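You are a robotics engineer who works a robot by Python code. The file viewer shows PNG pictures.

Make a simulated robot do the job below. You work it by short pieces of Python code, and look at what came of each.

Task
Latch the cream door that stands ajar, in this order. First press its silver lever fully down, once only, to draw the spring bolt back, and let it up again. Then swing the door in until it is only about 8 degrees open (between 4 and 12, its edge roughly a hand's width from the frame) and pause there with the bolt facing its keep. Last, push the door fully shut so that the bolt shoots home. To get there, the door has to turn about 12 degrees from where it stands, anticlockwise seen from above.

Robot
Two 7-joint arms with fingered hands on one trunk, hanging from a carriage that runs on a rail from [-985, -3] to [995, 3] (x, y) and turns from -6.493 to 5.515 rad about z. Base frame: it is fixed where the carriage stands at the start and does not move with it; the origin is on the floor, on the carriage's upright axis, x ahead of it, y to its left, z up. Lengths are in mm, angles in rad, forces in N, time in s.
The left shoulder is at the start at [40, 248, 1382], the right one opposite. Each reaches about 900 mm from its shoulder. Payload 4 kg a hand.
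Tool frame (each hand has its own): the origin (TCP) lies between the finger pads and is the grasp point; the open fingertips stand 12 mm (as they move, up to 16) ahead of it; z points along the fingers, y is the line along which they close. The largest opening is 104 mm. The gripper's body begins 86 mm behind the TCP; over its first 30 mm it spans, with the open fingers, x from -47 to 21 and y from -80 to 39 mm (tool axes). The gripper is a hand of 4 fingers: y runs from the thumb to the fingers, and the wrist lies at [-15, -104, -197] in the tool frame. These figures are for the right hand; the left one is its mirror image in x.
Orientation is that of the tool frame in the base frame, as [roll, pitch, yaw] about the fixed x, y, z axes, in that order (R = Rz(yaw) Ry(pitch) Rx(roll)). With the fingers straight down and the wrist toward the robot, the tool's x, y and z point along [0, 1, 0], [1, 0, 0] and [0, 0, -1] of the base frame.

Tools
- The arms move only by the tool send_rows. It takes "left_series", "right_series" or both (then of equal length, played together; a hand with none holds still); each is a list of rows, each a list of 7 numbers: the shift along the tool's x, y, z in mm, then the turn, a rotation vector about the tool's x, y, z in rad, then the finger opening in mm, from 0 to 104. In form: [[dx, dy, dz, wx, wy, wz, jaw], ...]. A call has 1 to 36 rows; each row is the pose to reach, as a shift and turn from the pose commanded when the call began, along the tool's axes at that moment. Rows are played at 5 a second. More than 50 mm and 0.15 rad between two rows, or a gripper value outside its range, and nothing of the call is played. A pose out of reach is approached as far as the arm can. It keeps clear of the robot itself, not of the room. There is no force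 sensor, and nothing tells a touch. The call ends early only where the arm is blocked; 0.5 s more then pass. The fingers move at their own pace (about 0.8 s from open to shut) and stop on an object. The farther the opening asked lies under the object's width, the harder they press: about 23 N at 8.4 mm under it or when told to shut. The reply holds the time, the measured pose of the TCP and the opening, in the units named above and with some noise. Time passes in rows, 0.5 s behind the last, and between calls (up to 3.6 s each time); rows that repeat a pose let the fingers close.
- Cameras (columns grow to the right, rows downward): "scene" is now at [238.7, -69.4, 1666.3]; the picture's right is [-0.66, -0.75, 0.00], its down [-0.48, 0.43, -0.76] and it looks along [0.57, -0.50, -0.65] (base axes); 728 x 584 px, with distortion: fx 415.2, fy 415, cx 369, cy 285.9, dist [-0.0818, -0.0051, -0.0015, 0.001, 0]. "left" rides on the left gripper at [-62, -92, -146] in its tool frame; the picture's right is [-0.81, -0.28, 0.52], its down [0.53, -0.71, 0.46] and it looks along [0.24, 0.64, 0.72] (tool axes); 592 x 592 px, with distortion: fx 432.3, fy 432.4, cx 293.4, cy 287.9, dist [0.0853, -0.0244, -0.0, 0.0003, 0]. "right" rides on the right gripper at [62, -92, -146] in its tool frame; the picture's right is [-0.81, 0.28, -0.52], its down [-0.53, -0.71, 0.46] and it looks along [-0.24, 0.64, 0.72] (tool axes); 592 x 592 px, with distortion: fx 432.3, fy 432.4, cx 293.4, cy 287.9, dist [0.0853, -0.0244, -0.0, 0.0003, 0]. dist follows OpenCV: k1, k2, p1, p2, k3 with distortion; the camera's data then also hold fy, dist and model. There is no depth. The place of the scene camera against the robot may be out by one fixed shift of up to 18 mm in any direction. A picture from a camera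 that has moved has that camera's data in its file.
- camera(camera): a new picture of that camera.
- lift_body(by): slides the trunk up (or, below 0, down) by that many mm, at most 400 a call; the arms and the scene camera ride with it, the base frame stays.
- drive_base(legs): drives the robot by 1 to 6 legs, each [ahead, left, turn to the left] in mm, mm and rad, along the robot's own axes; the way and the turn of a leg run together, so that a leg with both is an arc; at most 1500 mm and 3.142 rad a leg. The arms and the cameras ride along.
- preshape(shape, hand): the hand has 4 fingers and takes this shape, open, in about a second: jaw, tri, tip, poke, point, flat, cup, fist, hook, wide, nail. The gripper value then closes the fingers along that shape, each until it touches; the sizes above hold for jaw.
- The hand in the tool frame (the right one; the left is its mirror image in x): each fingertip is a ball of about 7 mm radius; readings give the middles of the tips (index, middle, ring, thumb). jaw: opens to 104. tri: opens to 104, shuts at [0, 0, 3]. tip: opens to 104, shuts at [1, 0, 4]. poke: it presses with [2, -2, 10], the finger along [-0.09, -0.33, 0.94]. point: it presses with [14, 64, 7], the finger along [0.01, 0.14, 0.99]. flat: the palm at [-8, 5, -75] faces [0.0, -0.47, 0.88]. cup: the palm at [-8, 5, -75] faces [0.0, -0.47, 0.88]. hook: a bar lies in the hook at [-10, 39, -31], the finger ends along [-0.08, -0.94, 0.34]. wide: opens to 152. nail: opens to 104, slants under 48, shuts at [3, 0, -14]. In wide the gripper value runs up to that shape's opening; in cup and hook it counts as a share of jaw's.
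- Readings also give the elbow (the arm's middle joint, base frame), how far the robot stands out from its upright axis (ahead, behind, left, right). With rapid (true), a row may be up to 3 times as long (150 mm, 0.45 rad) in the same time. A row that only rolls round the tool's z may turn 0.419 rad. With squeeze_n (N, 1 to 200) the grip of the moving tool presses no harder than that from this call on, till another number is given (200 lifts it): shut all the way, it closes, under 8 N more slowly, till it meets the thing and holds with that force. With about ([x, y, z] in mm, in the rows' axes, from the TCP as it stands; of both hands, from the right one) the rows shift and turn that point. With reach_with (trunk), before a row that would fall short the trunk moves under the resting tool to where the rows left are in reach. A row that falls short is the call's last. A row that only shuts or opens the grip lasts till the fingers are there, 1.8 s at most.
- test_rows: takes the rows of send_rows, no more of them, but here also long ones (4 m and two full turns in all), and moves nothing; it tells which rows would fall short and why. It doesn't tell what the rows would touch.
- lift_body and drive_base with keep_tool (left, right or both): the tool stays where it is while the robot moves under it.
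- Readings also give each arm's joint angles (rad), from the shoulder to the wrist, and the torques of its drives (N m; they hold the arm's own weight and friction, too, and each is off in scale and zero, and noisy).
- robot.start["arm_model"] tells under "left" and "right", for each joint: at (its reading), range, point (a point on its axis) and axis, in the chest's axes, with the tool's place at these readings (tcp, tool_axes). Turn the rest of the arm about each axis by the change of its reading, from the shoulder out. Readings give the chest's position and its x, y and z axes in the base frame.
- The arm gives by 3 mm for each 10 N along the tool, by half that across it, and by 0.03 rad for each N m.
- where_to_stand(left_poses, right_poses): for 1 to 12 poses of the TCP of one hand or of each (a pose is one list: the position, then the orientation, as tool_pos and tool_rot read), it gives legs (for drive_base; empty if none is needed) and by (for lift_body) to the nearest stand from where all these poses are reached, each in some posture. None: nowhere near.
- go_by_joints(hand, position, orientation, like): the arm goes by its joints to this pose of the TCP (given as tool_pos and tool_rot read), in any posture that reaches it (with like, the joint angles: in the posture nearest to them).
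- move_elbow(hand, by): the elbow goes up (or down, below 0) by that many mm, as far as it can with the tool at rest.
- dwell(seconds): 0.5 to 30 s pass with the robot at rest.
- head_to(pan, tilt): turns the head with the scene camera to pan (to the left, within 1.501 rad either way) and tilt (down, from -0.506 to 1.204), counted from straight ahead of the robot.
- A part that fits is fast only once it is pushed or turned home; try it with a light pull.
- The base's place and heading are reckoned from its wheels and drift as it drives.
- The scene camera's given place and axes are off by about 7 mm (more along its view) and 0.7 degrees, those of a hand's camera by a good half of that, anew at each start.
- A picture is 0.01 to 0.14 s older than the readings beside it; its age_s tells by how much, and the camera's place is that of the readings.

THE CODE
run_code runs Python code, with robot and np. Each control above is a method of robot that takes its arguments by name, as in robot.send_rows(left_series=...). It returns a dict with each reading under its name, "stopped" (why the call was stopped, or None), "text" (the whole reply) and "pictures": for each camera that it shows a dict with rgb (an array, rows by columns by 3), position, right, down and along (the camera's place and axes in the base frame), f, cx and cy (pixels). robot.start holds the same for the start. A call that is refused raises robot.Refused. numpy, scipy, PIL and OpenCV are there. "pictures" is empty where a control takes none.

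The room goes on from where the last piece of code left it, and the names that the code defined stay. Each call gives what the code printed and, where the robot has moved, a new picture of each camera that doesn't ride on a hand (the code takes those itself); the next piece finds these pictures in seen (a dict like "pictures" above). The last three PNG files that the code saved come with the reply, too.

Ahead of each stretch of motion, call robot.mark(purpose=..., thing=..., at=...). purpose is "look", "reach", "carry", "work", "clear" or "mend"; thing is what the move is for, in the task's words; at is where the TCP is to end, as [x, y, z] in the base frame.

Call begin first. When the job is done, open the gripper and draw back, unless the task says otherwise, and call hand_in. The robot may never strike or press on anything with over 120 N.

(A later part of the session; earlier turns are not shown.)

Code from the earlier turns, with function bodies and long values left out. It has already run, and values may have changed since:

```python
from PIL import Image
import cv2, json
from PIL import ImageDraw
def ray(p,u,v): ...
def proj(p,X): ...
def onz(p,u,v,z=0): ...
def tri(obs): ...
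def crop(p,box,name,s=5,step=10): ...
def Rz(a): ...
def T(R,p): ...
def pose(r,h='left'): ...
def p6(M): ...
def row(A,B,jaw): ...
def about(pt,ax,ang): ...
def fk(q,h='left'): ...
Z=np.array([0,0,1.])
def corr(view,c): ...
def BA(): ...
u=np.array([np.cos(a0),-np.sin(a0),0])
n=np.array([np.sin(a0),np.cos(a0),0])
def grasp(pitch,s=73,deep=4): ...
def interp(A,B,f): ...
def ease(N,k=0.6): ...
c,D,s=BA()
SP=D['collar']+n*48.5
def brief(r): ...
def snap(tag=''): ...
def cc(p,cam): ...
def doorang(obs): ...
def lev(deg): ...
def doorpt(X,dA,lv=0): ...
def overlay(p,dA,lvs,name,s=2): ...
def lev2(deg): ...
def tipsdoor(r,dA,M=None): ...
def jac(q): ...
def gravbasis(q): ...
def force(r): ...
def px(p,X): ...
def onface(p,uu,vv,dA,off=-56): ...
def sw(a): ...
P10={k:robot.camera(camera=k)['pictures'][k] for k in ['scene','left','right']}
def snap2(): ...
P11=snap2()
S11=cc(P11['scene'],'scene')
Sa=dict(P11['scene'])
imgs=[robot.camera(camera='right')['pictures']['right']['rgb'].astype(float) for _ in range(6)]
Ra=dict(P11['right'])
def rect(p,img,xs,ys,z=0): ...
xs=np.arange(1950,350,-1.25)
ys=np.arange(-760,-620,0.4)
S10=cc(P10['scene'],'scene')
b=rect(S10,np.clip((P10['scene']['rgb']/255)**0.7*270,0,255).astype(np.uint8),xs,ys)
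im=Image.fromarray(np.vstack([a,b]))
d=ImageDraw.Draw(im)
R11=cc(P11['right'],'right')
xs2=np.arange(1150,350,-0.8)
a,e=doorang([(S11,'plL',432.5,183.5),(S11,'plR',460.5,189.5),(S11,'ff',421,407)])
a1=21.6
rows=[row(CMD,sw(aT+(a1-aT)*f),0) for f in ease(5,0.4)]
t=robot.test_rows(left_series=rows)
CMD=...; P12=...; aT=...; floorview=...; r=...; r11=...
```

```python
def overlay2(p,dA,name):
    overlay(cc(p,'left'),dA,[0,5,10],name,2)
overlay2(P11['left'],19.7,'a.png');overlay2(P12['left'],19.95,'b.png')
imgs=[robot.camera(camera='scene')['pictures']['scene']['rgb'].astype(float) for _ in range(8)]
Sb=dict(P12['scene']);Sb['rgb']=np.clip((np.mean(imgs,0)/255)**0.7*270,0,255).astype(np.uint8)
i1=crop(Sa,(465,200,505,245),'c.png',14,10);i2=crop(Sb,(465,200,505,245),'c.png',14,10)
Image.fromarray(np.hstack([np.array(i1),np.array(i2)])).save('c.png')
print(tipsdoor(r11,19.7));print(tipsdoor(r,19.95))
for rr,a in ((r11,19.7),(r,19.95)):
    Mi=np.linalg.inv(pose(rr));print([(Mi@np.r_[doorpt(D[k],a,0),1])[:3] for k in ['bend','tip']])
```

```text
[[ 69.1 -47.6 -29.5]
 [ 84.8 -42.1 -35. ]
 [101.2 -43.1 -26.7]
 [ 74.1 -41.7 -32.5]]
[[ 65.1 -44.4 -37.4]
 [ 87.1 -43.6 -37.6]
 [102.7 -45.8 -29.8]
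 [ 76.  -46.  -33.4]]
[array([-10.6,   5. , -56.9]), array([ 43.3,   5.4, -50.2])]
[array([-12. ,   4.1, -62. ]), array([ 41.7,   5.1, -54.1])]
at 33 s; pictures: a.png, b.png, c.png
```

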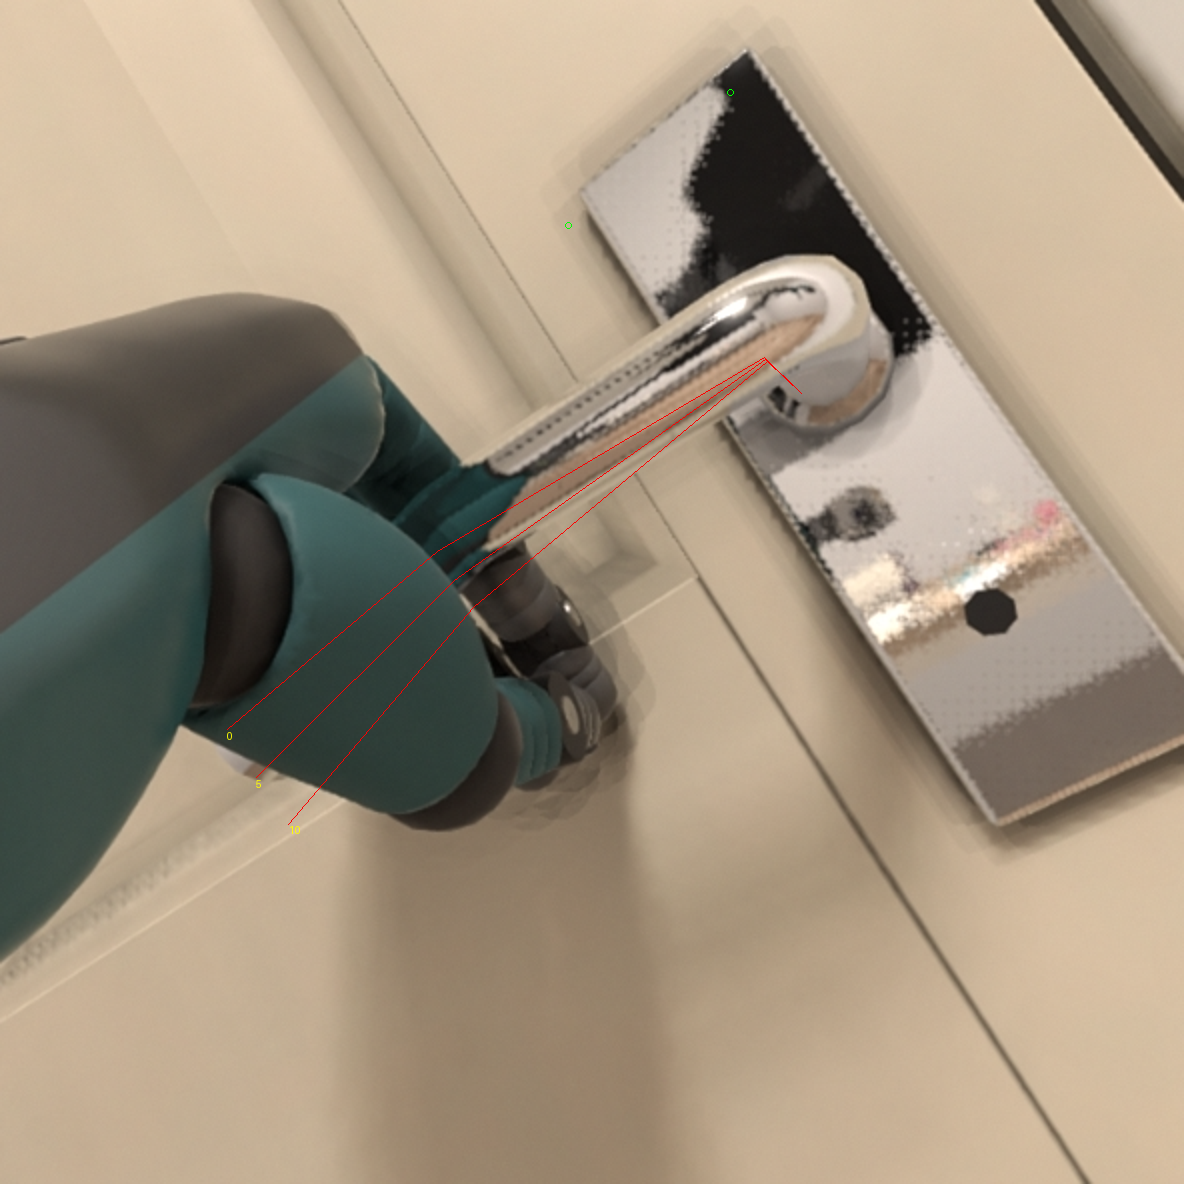

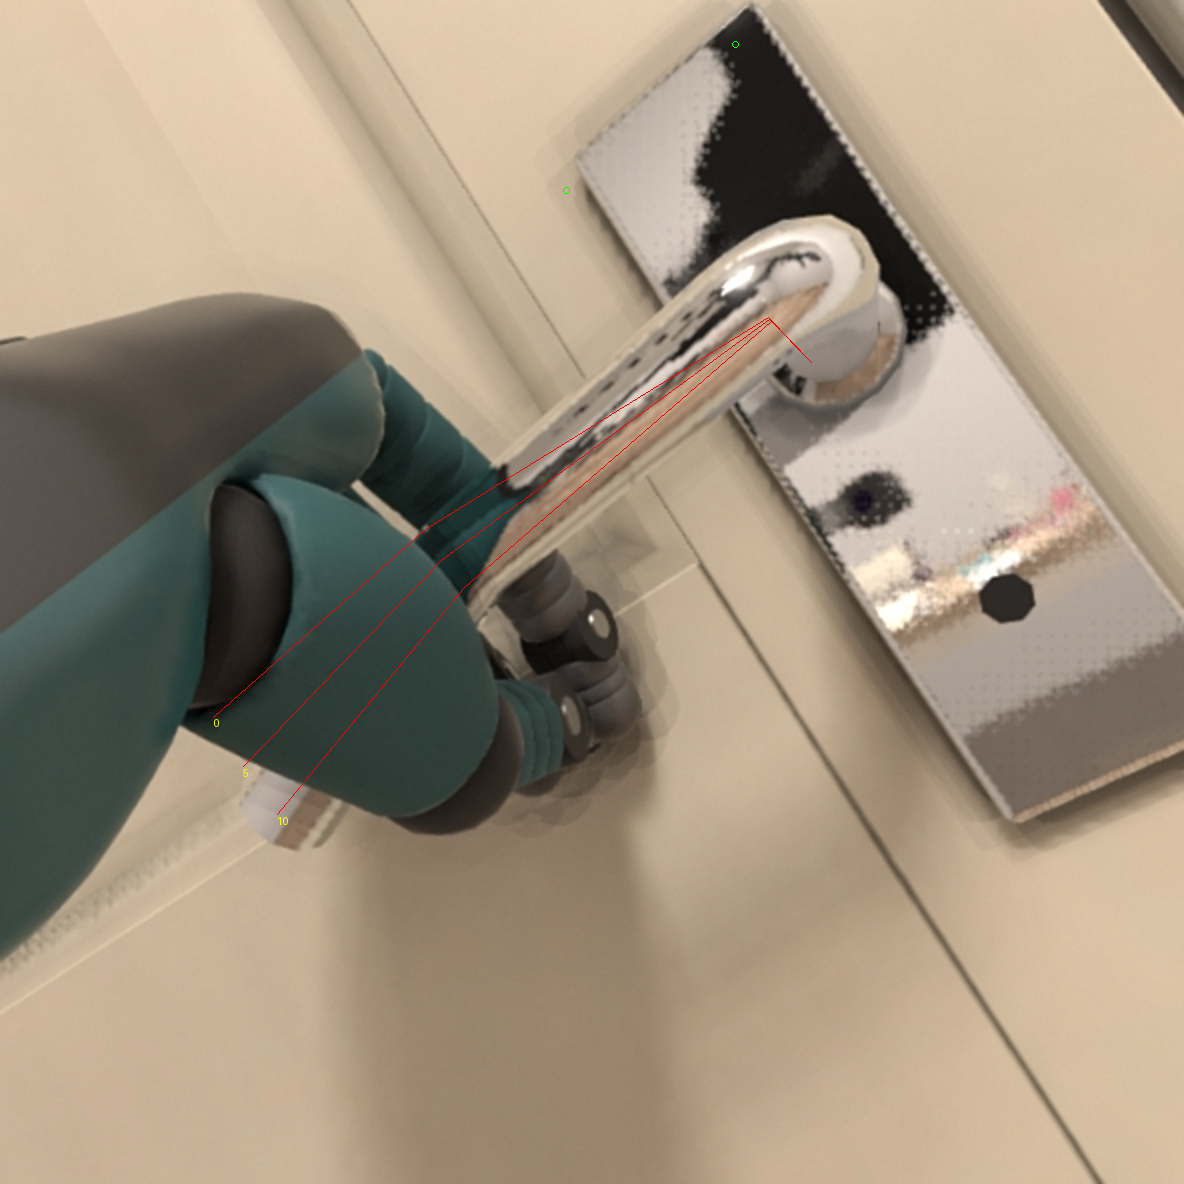

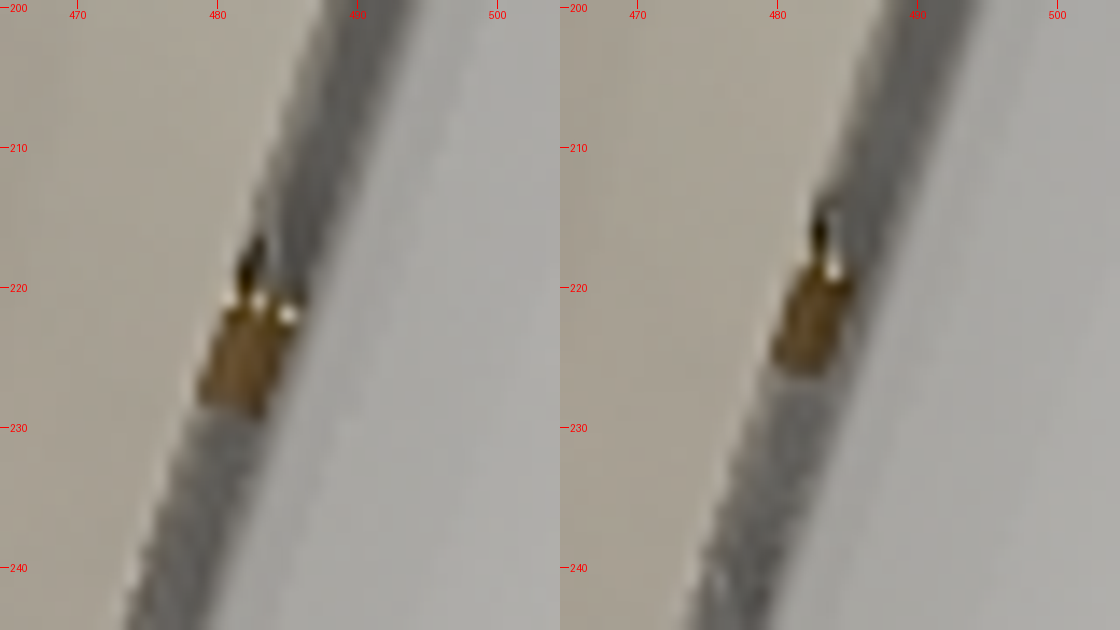

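```python
aD=19.5;Q=Rz(np.radians(aD));nD=Q@n;uD=Q@u;SPD=doorpt(SP,aD)
def dc(s_,n_,z_): return SPD+uD*s_+nD*n_+Z*z_
def Rpitch(p_):
    p_=np.radians(p_);z=-nD*np.cos(p_)-Z*np.sin(p_);y=-nD*np.sin(p_)+Z*np.cos(p_);return np.array([np.cross(y,z),y,z]).T
path=[(sw(21.6+(19.3-21.6)*f),0) for f in (0.2,0.5,0.8,1.0)]
B0=sw(19.3)
path+=[(B0@T(np.eye(3),[0,-1,-d_]),j) for d_,j in ((6,14),(13,28),(22,42),(36,46),(54,46),(72,46))]
B1=path[-1][0];PP=T(Rpitch(12),dc(-12,-18,130))
c0,c1,c2,c3=B1[:3,3],dc(70,42,48),dc(5,25,132),PP[:3,3]
N=10
for i in range(1,N+1):
    t_=i/N;t_=t_*(1.25-0.25*t_**2) if i<N else 1.
    M=interp(B1,PP,t_);M[:3,3]=(1-t_)**3*c0+3*t_*(1-t_)**2*c1+3*t_**2*(1-t_)*c2+t_**3*c3
    path.append((M,max(0,46*(1-max(0,i-1)/5))))
for M,j in path:
    tips=np.array([[-6,j/2+7,4,1],[0,-j/2-8,3,1],[0,-j/2-25,-45,1]])@M.T
    print(round(j),[((t[:3]-SPD)@np.array([uD,nD,Z]).T).round().tolist() for t in tips])
rows=[row(CMD,M,j) for M,j in path]
def push(mm): return T(PP[:3,:3],PP[:3,3]-nD*mm)
print(robot.test_rows(left_series=rows+[row(CMD,push(x),0) for x in (20,40,60,75)])['text'])
```

```text
0 [[67.0, -66.0, -30.0], [73.0, -56.0, -41.0], [71.0, -7.0, -28.0]]
0 [[67.0, -58.0, -30.0], [72.0, -48.0, -41.0], [72.0, 1.0, -28.0]]
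0 [[67.0, -50.0, -30.0], [73.0, -41.0, -41.0], [72.0, 8.0, -28.0]]
0 [[67.0, -45.0, -30.0], [73.0, -36.0, -41.0], [73.0, 13.0, -28.0]]
14 [[67.0, -44.0, -21.0], [73.0, -27.0, -44.0], [73.0, 23.0, -31.0]]
28 [[67.0, -42.0, -11.0], [73.0, -17.0, -46.0], [73.0, 32.0, -33.0]]
42 [[67.0, -39.0, -1.0], [73.0, -5.0, -47.0], [73.0, 44.0, -33.0]]
46 [[67.0, -29.0, 9.0], [73.0, 7.0, -40.0], [73.0, 56.0, -27.0]]
46 [[67.0, -14.0, 19.0], [73.0, 22.0, -30.0], [73.0, 71.0, -16.0]]
46 [[67.0, 1.0, 30.0], [73.0, 37.0, -20.0], [73.0, 86.0, -6.0]]
46 [[63.0, 8.0, 48.0], [69.0, 41.0, -3.0], [69.0, 91.0, 8.0]]
37 [[55.0, 14.0, 64.0], [61.0, 40.0, 19.0], [61.0, 90.0, 28.0]]
28 [[44.0, 17.0, 80.0], [50.0, 36.0, 43.0], [50.0, 87.0, 49.0]]
18 [[32.0, 16.0, 95.0], [38.0, 30.0, 65.0], [38.0, 81.0, 69.0]]
9 [[19.0, 13.0, 108.0], [25.0, 23.0, 86.0], [25.0, 73.0, 87.0]]
0 [[8.0, 8.0, 117.0], [14.0, 13.0, 103.0], [14.0, 64.0, 103.0]]
0 [[-2.0, -0.0, 127.0], [4.0, 5.0, 112.0], [4.0, 56.0, 110.0]]
0 [[-9.0, -8.0, 133.0], [-3.0, -4.0, 118.0], [-3.0, 47.0, 114.0]]
0 [[-15.0, -16.0, 135.0], [-9.0, -12.0, 121.0], [-9.0, 39.0, 116.0]]
0 [[-18.0, -23.0, 136.0], [-12.0, -19.0, 122.0], [-12.0, 31.0, 115.0]]
every row is in reach
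left fingertips at the last pose, as now bent (base frame): [[762.0, -721.0, 1147.0], [783.0, -721.0, 1146.0], [799.0, -721.0, 1155.0], [772.0, -721.0, 1151.0]]
at 33 s; pictures: scene
```

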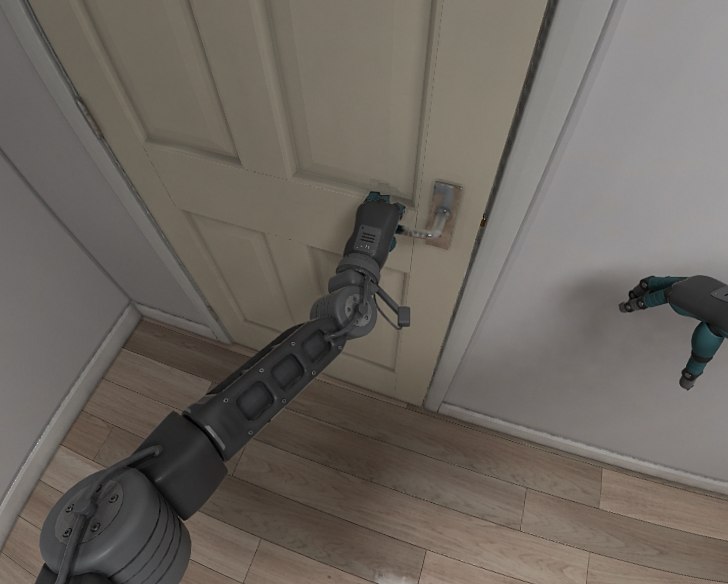

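```python
robot.mark(purpose="mend",thing="cream door",at=[float(x) for x in PP[:3,3]])
r12=r;r=robot.send_rows(left_series=rows);CMD=PP.copy()
brief(r);print(force(r))
P13=snap2();floorview(P13['scene'],'a.png')
```

```text
t 38.0
stopped None
left_tool_pos [774.7, -645.7, 1149.6]
left_tool_rot [1.78, 0.0, 0.003]
left_grip_width 0.0
left_fingertips [[-7.0, 1.1, 4.0], [10.0, 0.8, 3.3], [27.5, 2.8, 0.8], [1.4, -3.5, 1.4]]
left_joint angles [1.098, -0.066, -1.504, 1.227, -1.21, -0.784, 2.185]
left_joint torques [17.01, -5.95, 7.35, 3.45, -0.61, -0.42, 0.06]
left_elbow [966.3, -129.3, 1126.9]
chest position [608.6, 2.9, 1271.7]
lag in tool axes [ 2.  -0.8  0. ] [-0.0, 0.001, -0.0] base [ 2.   0.2 -0.8]
[-1.8 -7.9  0.5]
at 38 s; pictures: scene, b.png, c.png, a.png
```

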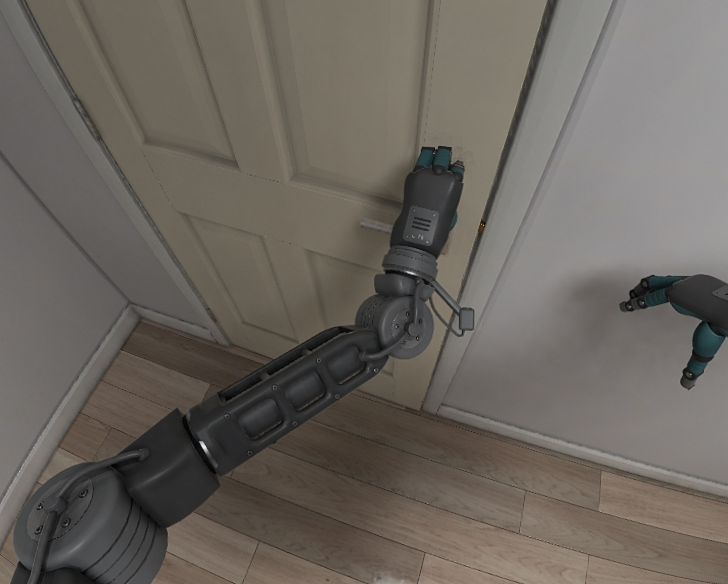

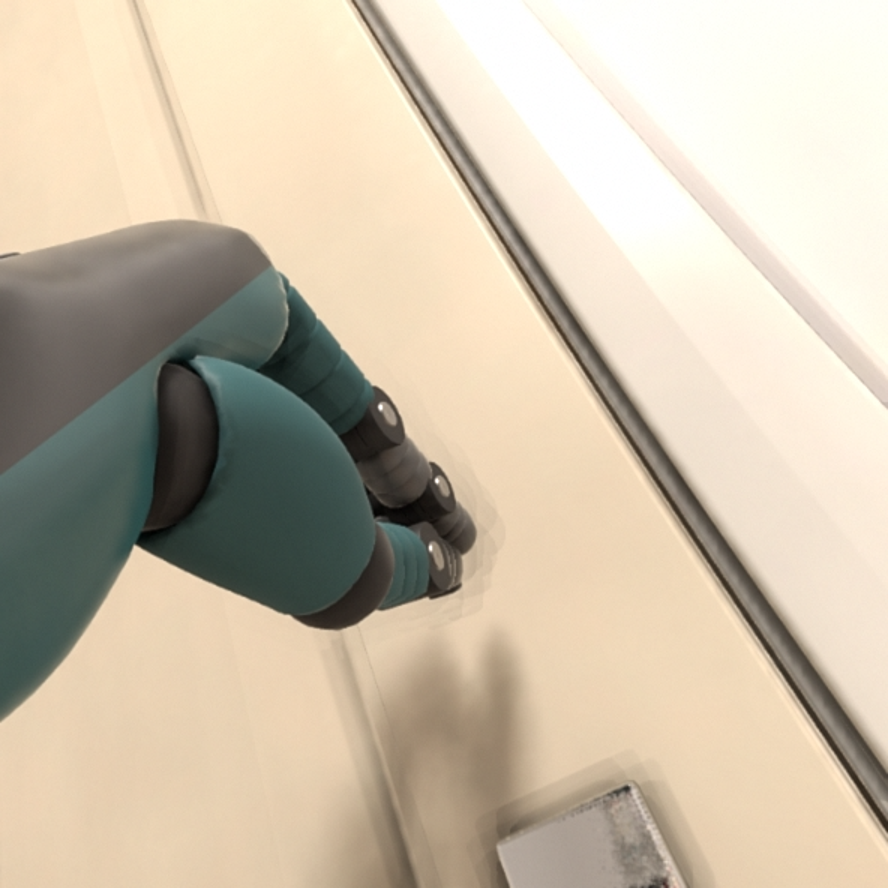

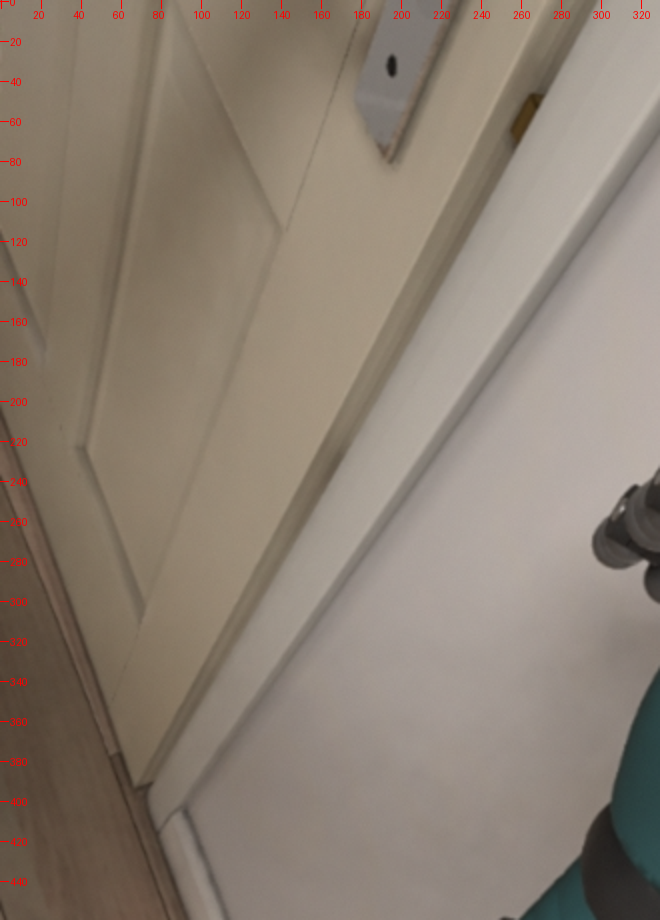

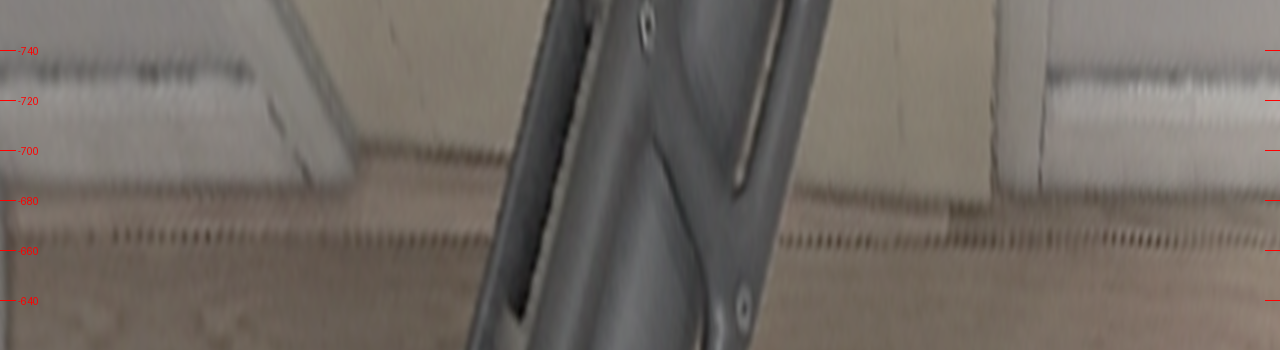

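```python
rows=[row(CMD,push(x),0) for x in (7,15,22,28,34,40,45,50,54,57)]
robot.mark(purpose="work",thing="cream door",at=[float(x) for x in push(45)[:3,3]])
r13=r;r=robot.send_rows(left_series=rows);CMD=push(57)
brief(r);print(force(r))
P14=snap2();floorview(P14['scene'],'b.png')
```

```text
t 40.3
stopped None
left_tool_pos [772.4, -690.2, 1151.2]
left_tool_rot [1.775, 0.0, 0.002]
left_grip_width 0.0
left_fingertips [[-6.0, -0.9, 1.9], [11.1, 0.9, 2.8], [27.5, 2.8, 0.8], [2.6, -2.0, 0.6]]
left_joint angles [1.152, -0.234, -1.511, 0.915, -1.316, -0.74, 2.386]
left_joint torques [15.79, -5.79, 4.89, -1.64, 1.18, 2.59, -0.22]
left_elbow [923.4, -161.6, 1146.8]
chest position [610.2, 4.5, 1272.6]
lag in tool axes [ -0.4  -1.9 -12.5] [-0.005, 0.0, -0.0] base [-0.4 12.7  0.8]
[ -4.4 -41.5  -7.6]
at 40 s; pictures: scene, a.png, c.png, b.png
```

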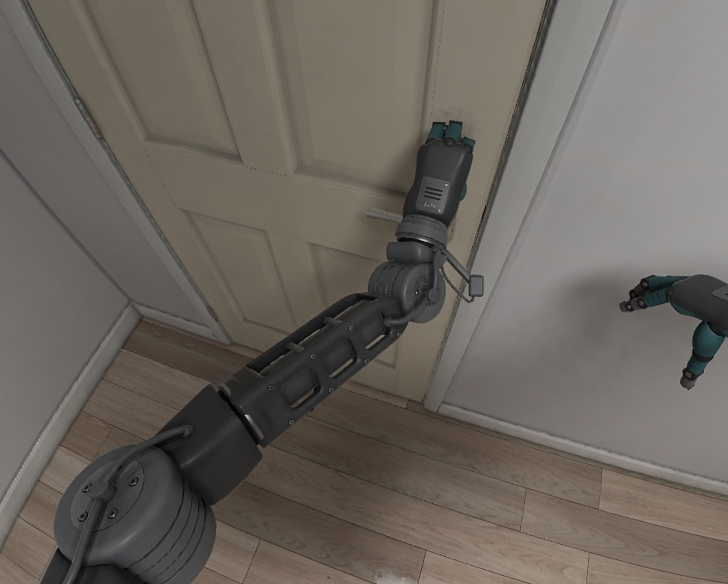

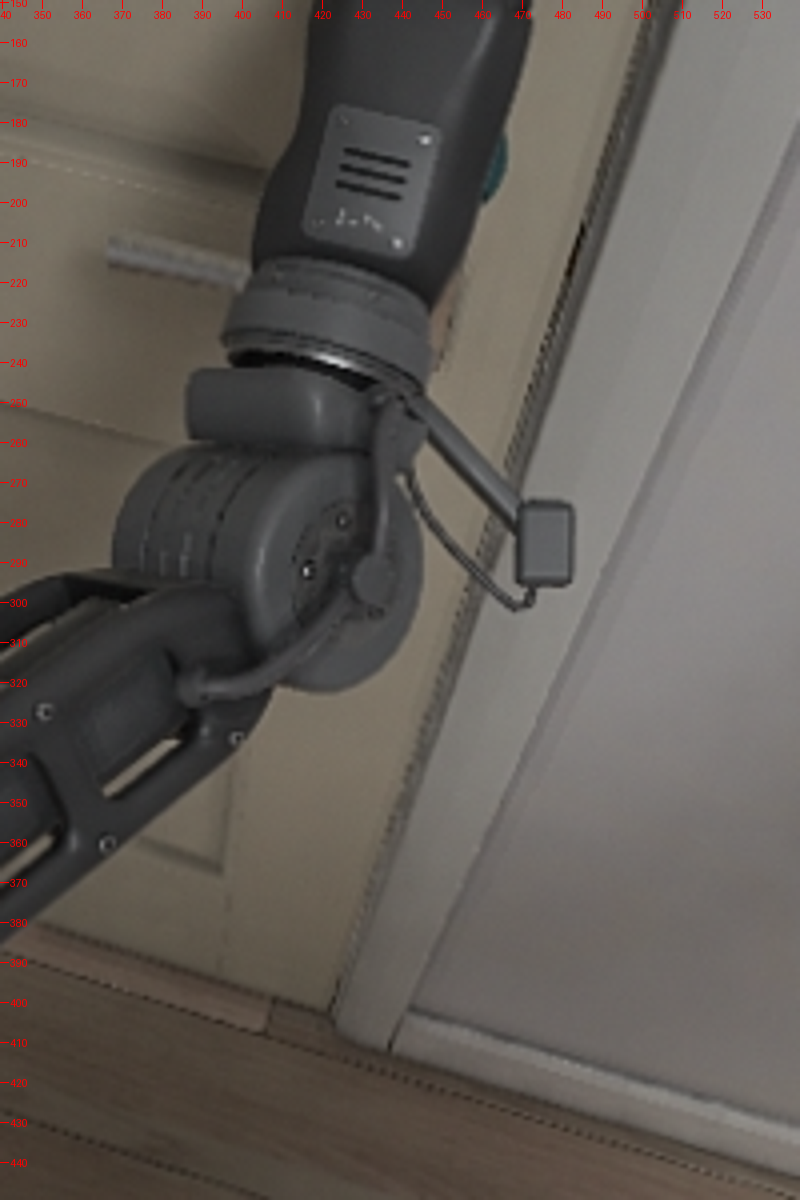

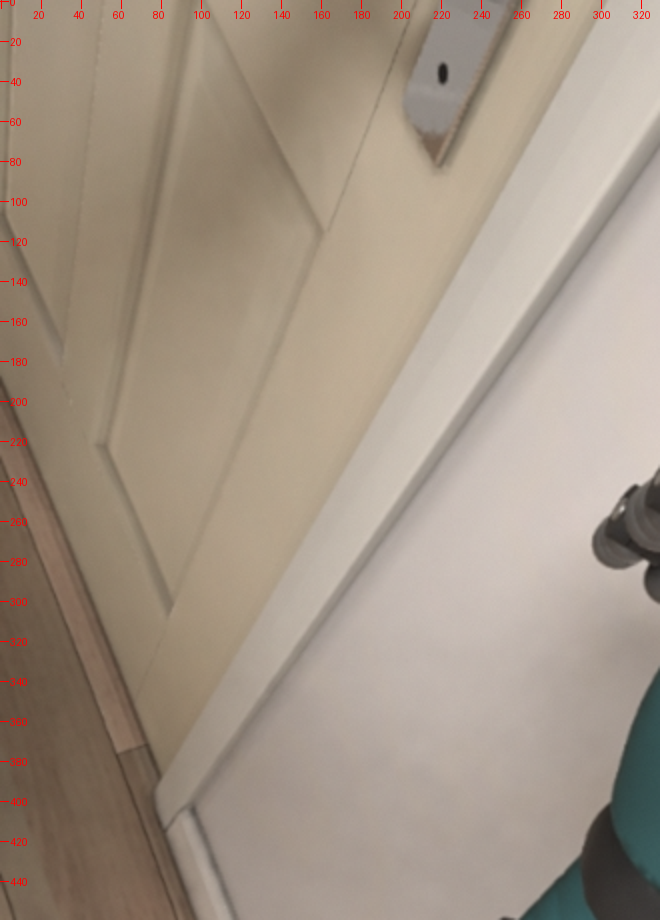

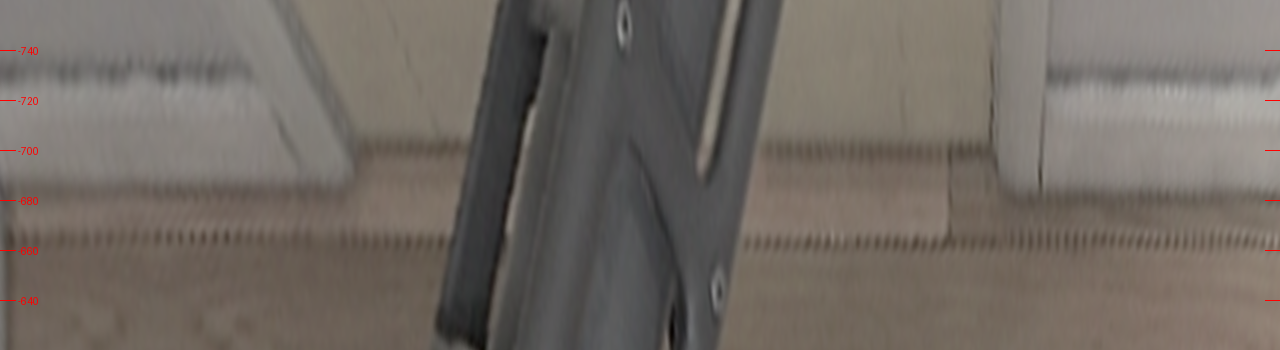

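```python
S14=cc(P14['scene'],'scene');print([(lv,proj(S14,doorpt(D['tip'],21,lv))[0]) for lv in (0,5,10,25)])
def back(mm,side): return T(PP[:3,:3],PP[:3,3]-nD*mm+uD*side)
path=[(back(50,0),0),(back(40,0),0),(back(26,0),0),(back(6,4),15),(back(-20,14),40),(back(-48,30),65),(back(-76,52),90),(back(-98,76),104),(back(-112,96),104),(back(-118,106),104)]
rows=[row(CMD,M,j) for M,j in path]
t=robot.test_rows(left_series=rows);print(t['text'])
if 'every row' in t['text']:
    robot.mark(purpose="clear",thing="cream door",at=[float(x) for x in path[-1][0][:3,3]])
    r14=r;r=robot.send_rows(left_series=rows);CMD=path[-1][0]
    brief(r)
    P15=snap2();floorview(P15['scene'],'c.png')
    overlay(cc(P15['left'],'left'),20.8,[0,5,10],'b.png')
```

```text
[(0, array([365.5, 211.2])), (5, array([365.8, 215.5])), (10, array([366.6, 219.7])), (25, array([371.8, 232.1]))]
every row is in reach
left fingertips at the last pose, as now bent (base frame): [[872.0, -530.0, 1148.0], [889.0, -531.0, 1150.0], [905.0, -529.0, 1153.0], [880.0, -529.0, 1147.0]]
t 42.8
stopped None
left_tool_pos [876.3, -530.8, 1151.1]
left_tool_rot [1.781, 0.0, 0.004]
left_grip_width 104.2
left_fingertips [[-5.7, 58.9, 2.2], [10.9, 59.1, 4.0], [27.9, 59.3, 0.1], [0.0, -58.4, 2.2]]
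left_joint angles [1.052, 0.422, -1.491, 1.742, -1.194, -0.787, 2.15]
left_joint torques [15.17, -1.94, 7.87, 3.1, -0.66, -0.54, 0.11]
left_elbow [1075.2, -15.9, 1122.7]
chest position [607.9, 2.7, 1273.4]
lag in tool axes [-2.2  1.3  2.9] [0.001, 0.002, -0.0] base [-2.2 -3.1  0.7]
at 43 s; pictures: scene, a.png, c.png, b.png
```

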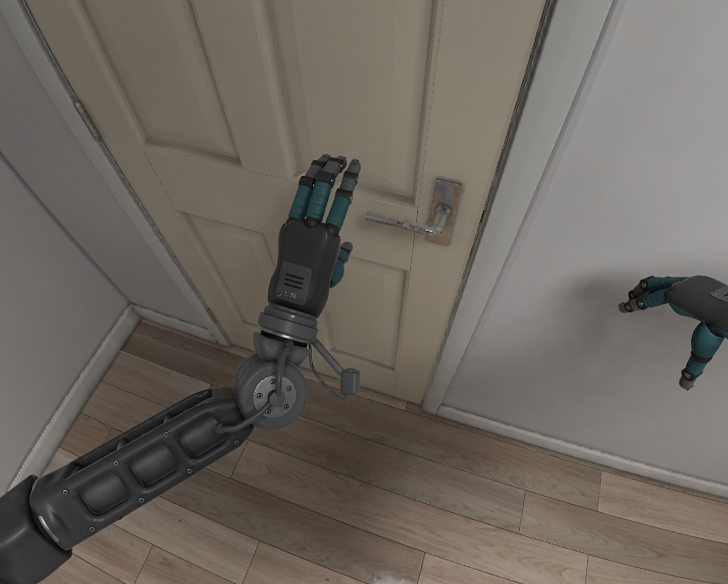

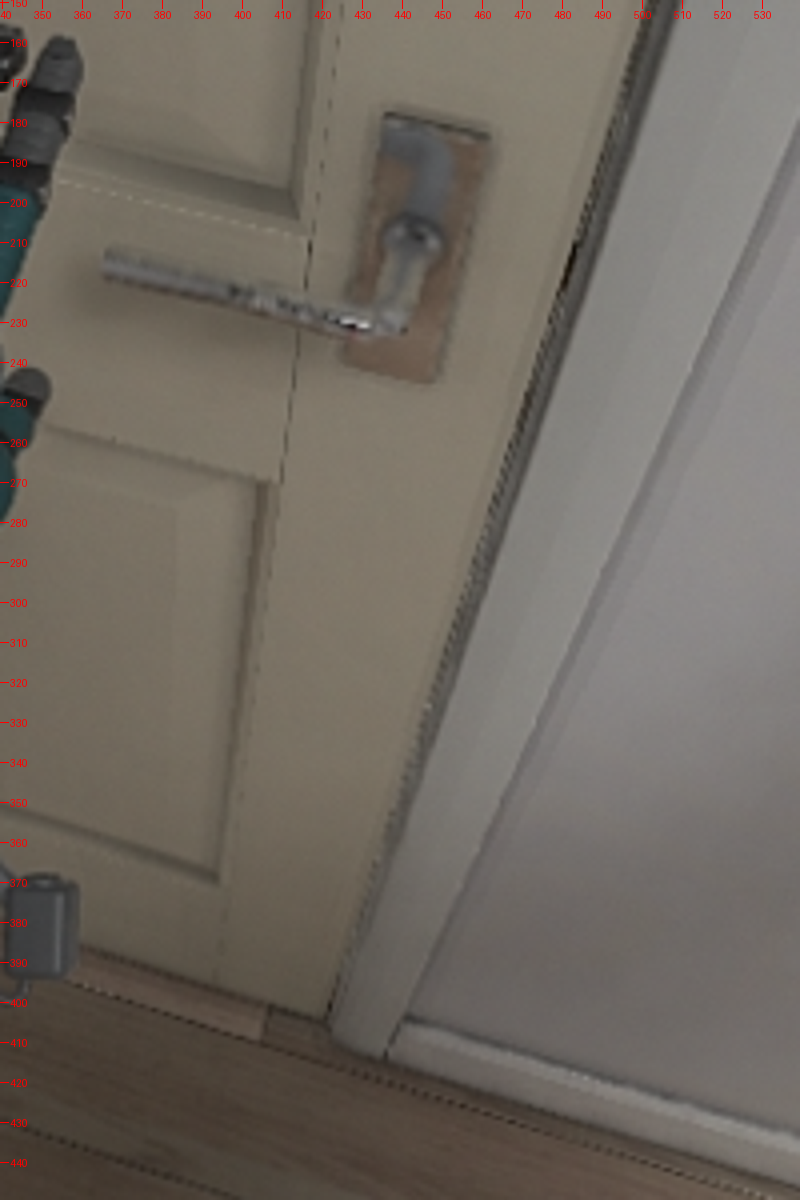

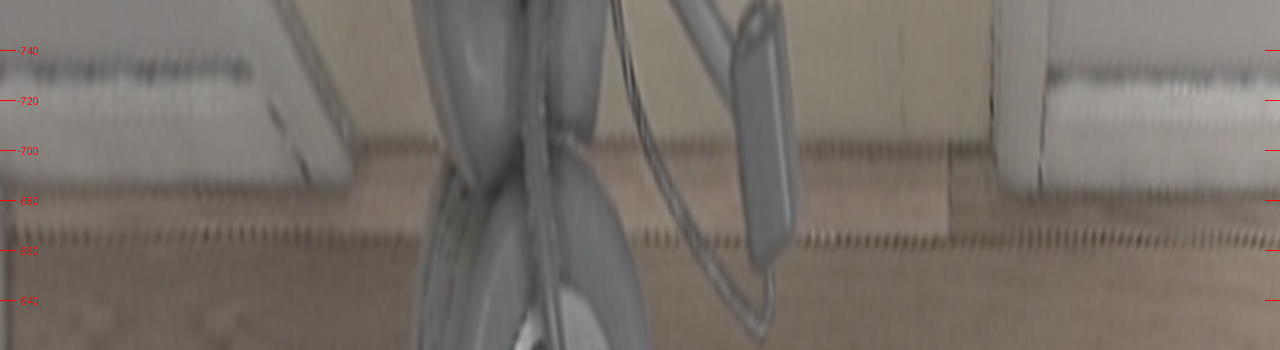

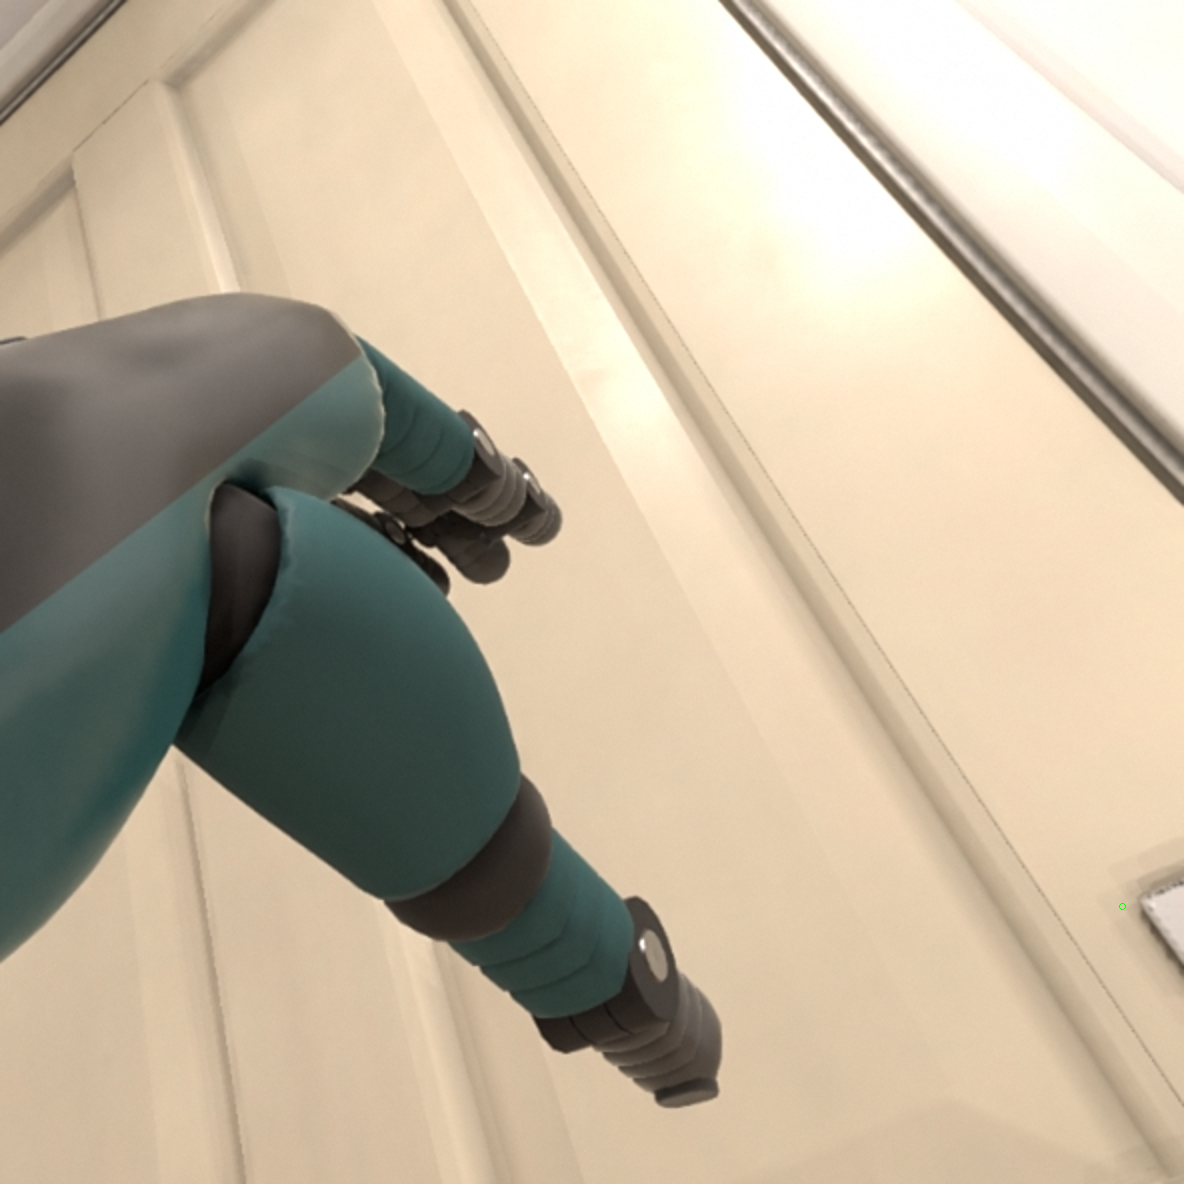

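```python
ps=[robot.camera(camera='scene')['pictures']['scene'] for _ in range(8)]
Sf=dict(ps[-1]);Sf['rgb']=np.clip((np.mean([p['rgb'] for p in ps],0)/255)**0.7*270,0,255).astype(np.uint8)
for k in ['position','right','down','along']: Sf[k]=np.mean([p[k] for p in ps],0)
q=cc(Sf,'scene');box=(350,165,500,255);sc=8
im=crop(Sf,box,'a.png',sc,10);d=ImageDraw.Draw(im)
a,e=doorang([(q,'plL',435,179),(q,'plR',462,184.5),(q,'collar',442.5,209)]);print(np.degrees(a),e)
off=-e.reshape(-1,2).mean(0)
for lv in (0,5,10):
    pts=(proj(q,[doorpt(D[k],np.degrees(a),lv) for k in ['collar','elbow','bend','tip']])+off-box[:2]+.5)*sc
    d.line([tuple(x) for x in pts],fill=(255,0,0));d.text(tuple(pts[-1]-[15,5]),str(lv),fill=(255,255,0))
im.save('a.png')
def bright(p):
    z=dict(p);z['rgb']=np.clip((p['rgb']/255)**0.7*270,0,255).astype(np.uint8);return z
i1=crop(bright(P13['scene']),(345,190,420,250),'b.png',8,10);i2=crop(Sf,(345,190,420,250),'b.png',8,10)
Image.fromarray(np.hstack([np.array(i1),np.array(i2)])).save('b.png')
print(proj(cc(P13['scene'],'scene'),doorpt(D['tip'],19.4,0)),proj(q,doorpt(D['tip'],21.0,0)))
```

```text
21.271888085300052 [-2.9 -1.1 -4.4 -1.3 -3.  -0.3]
[[360.4 220.6]] [[364.2 214.7]]
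at 43 s; pictures: a.png, b.png
```

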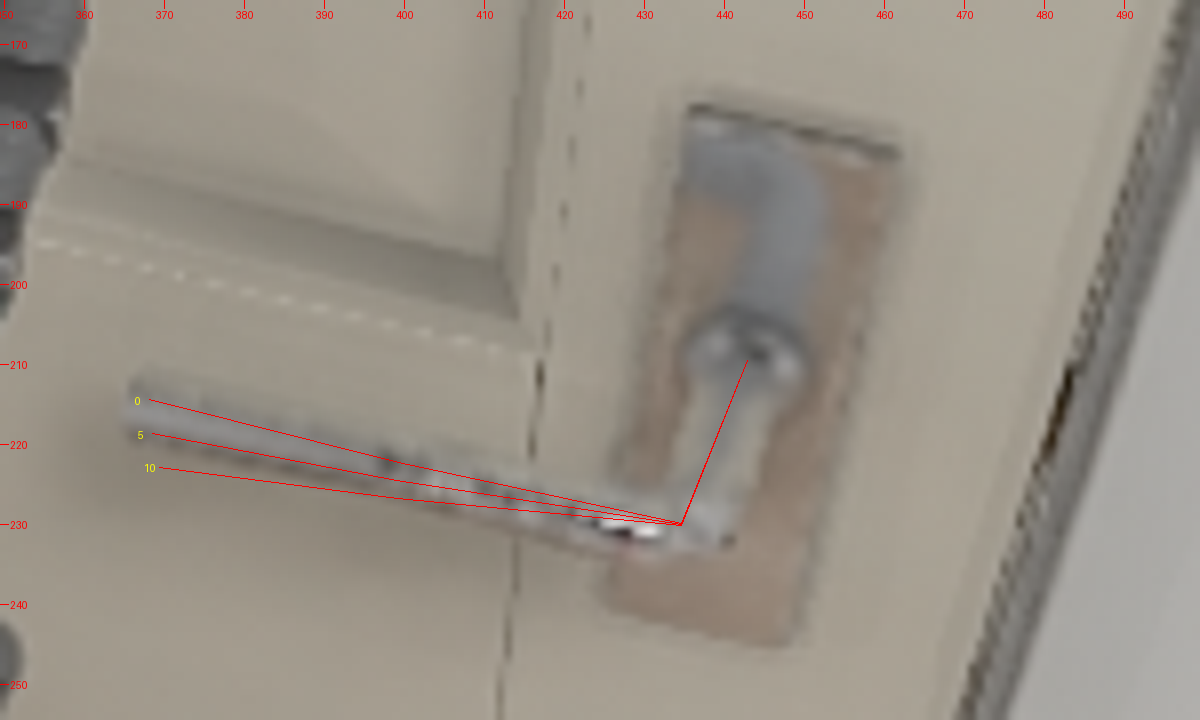

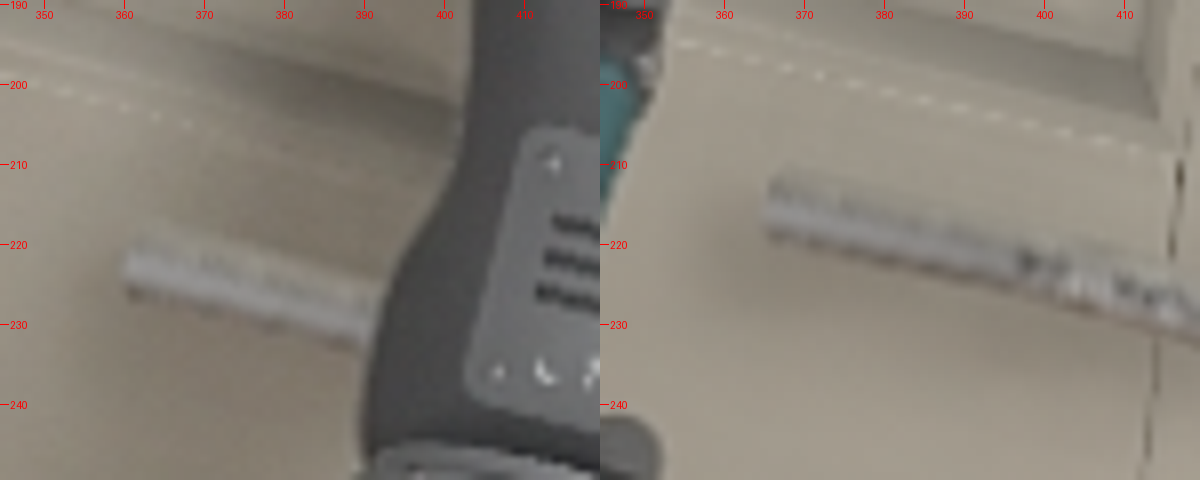

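Request:
hand_in()

```text
Handed in.
```

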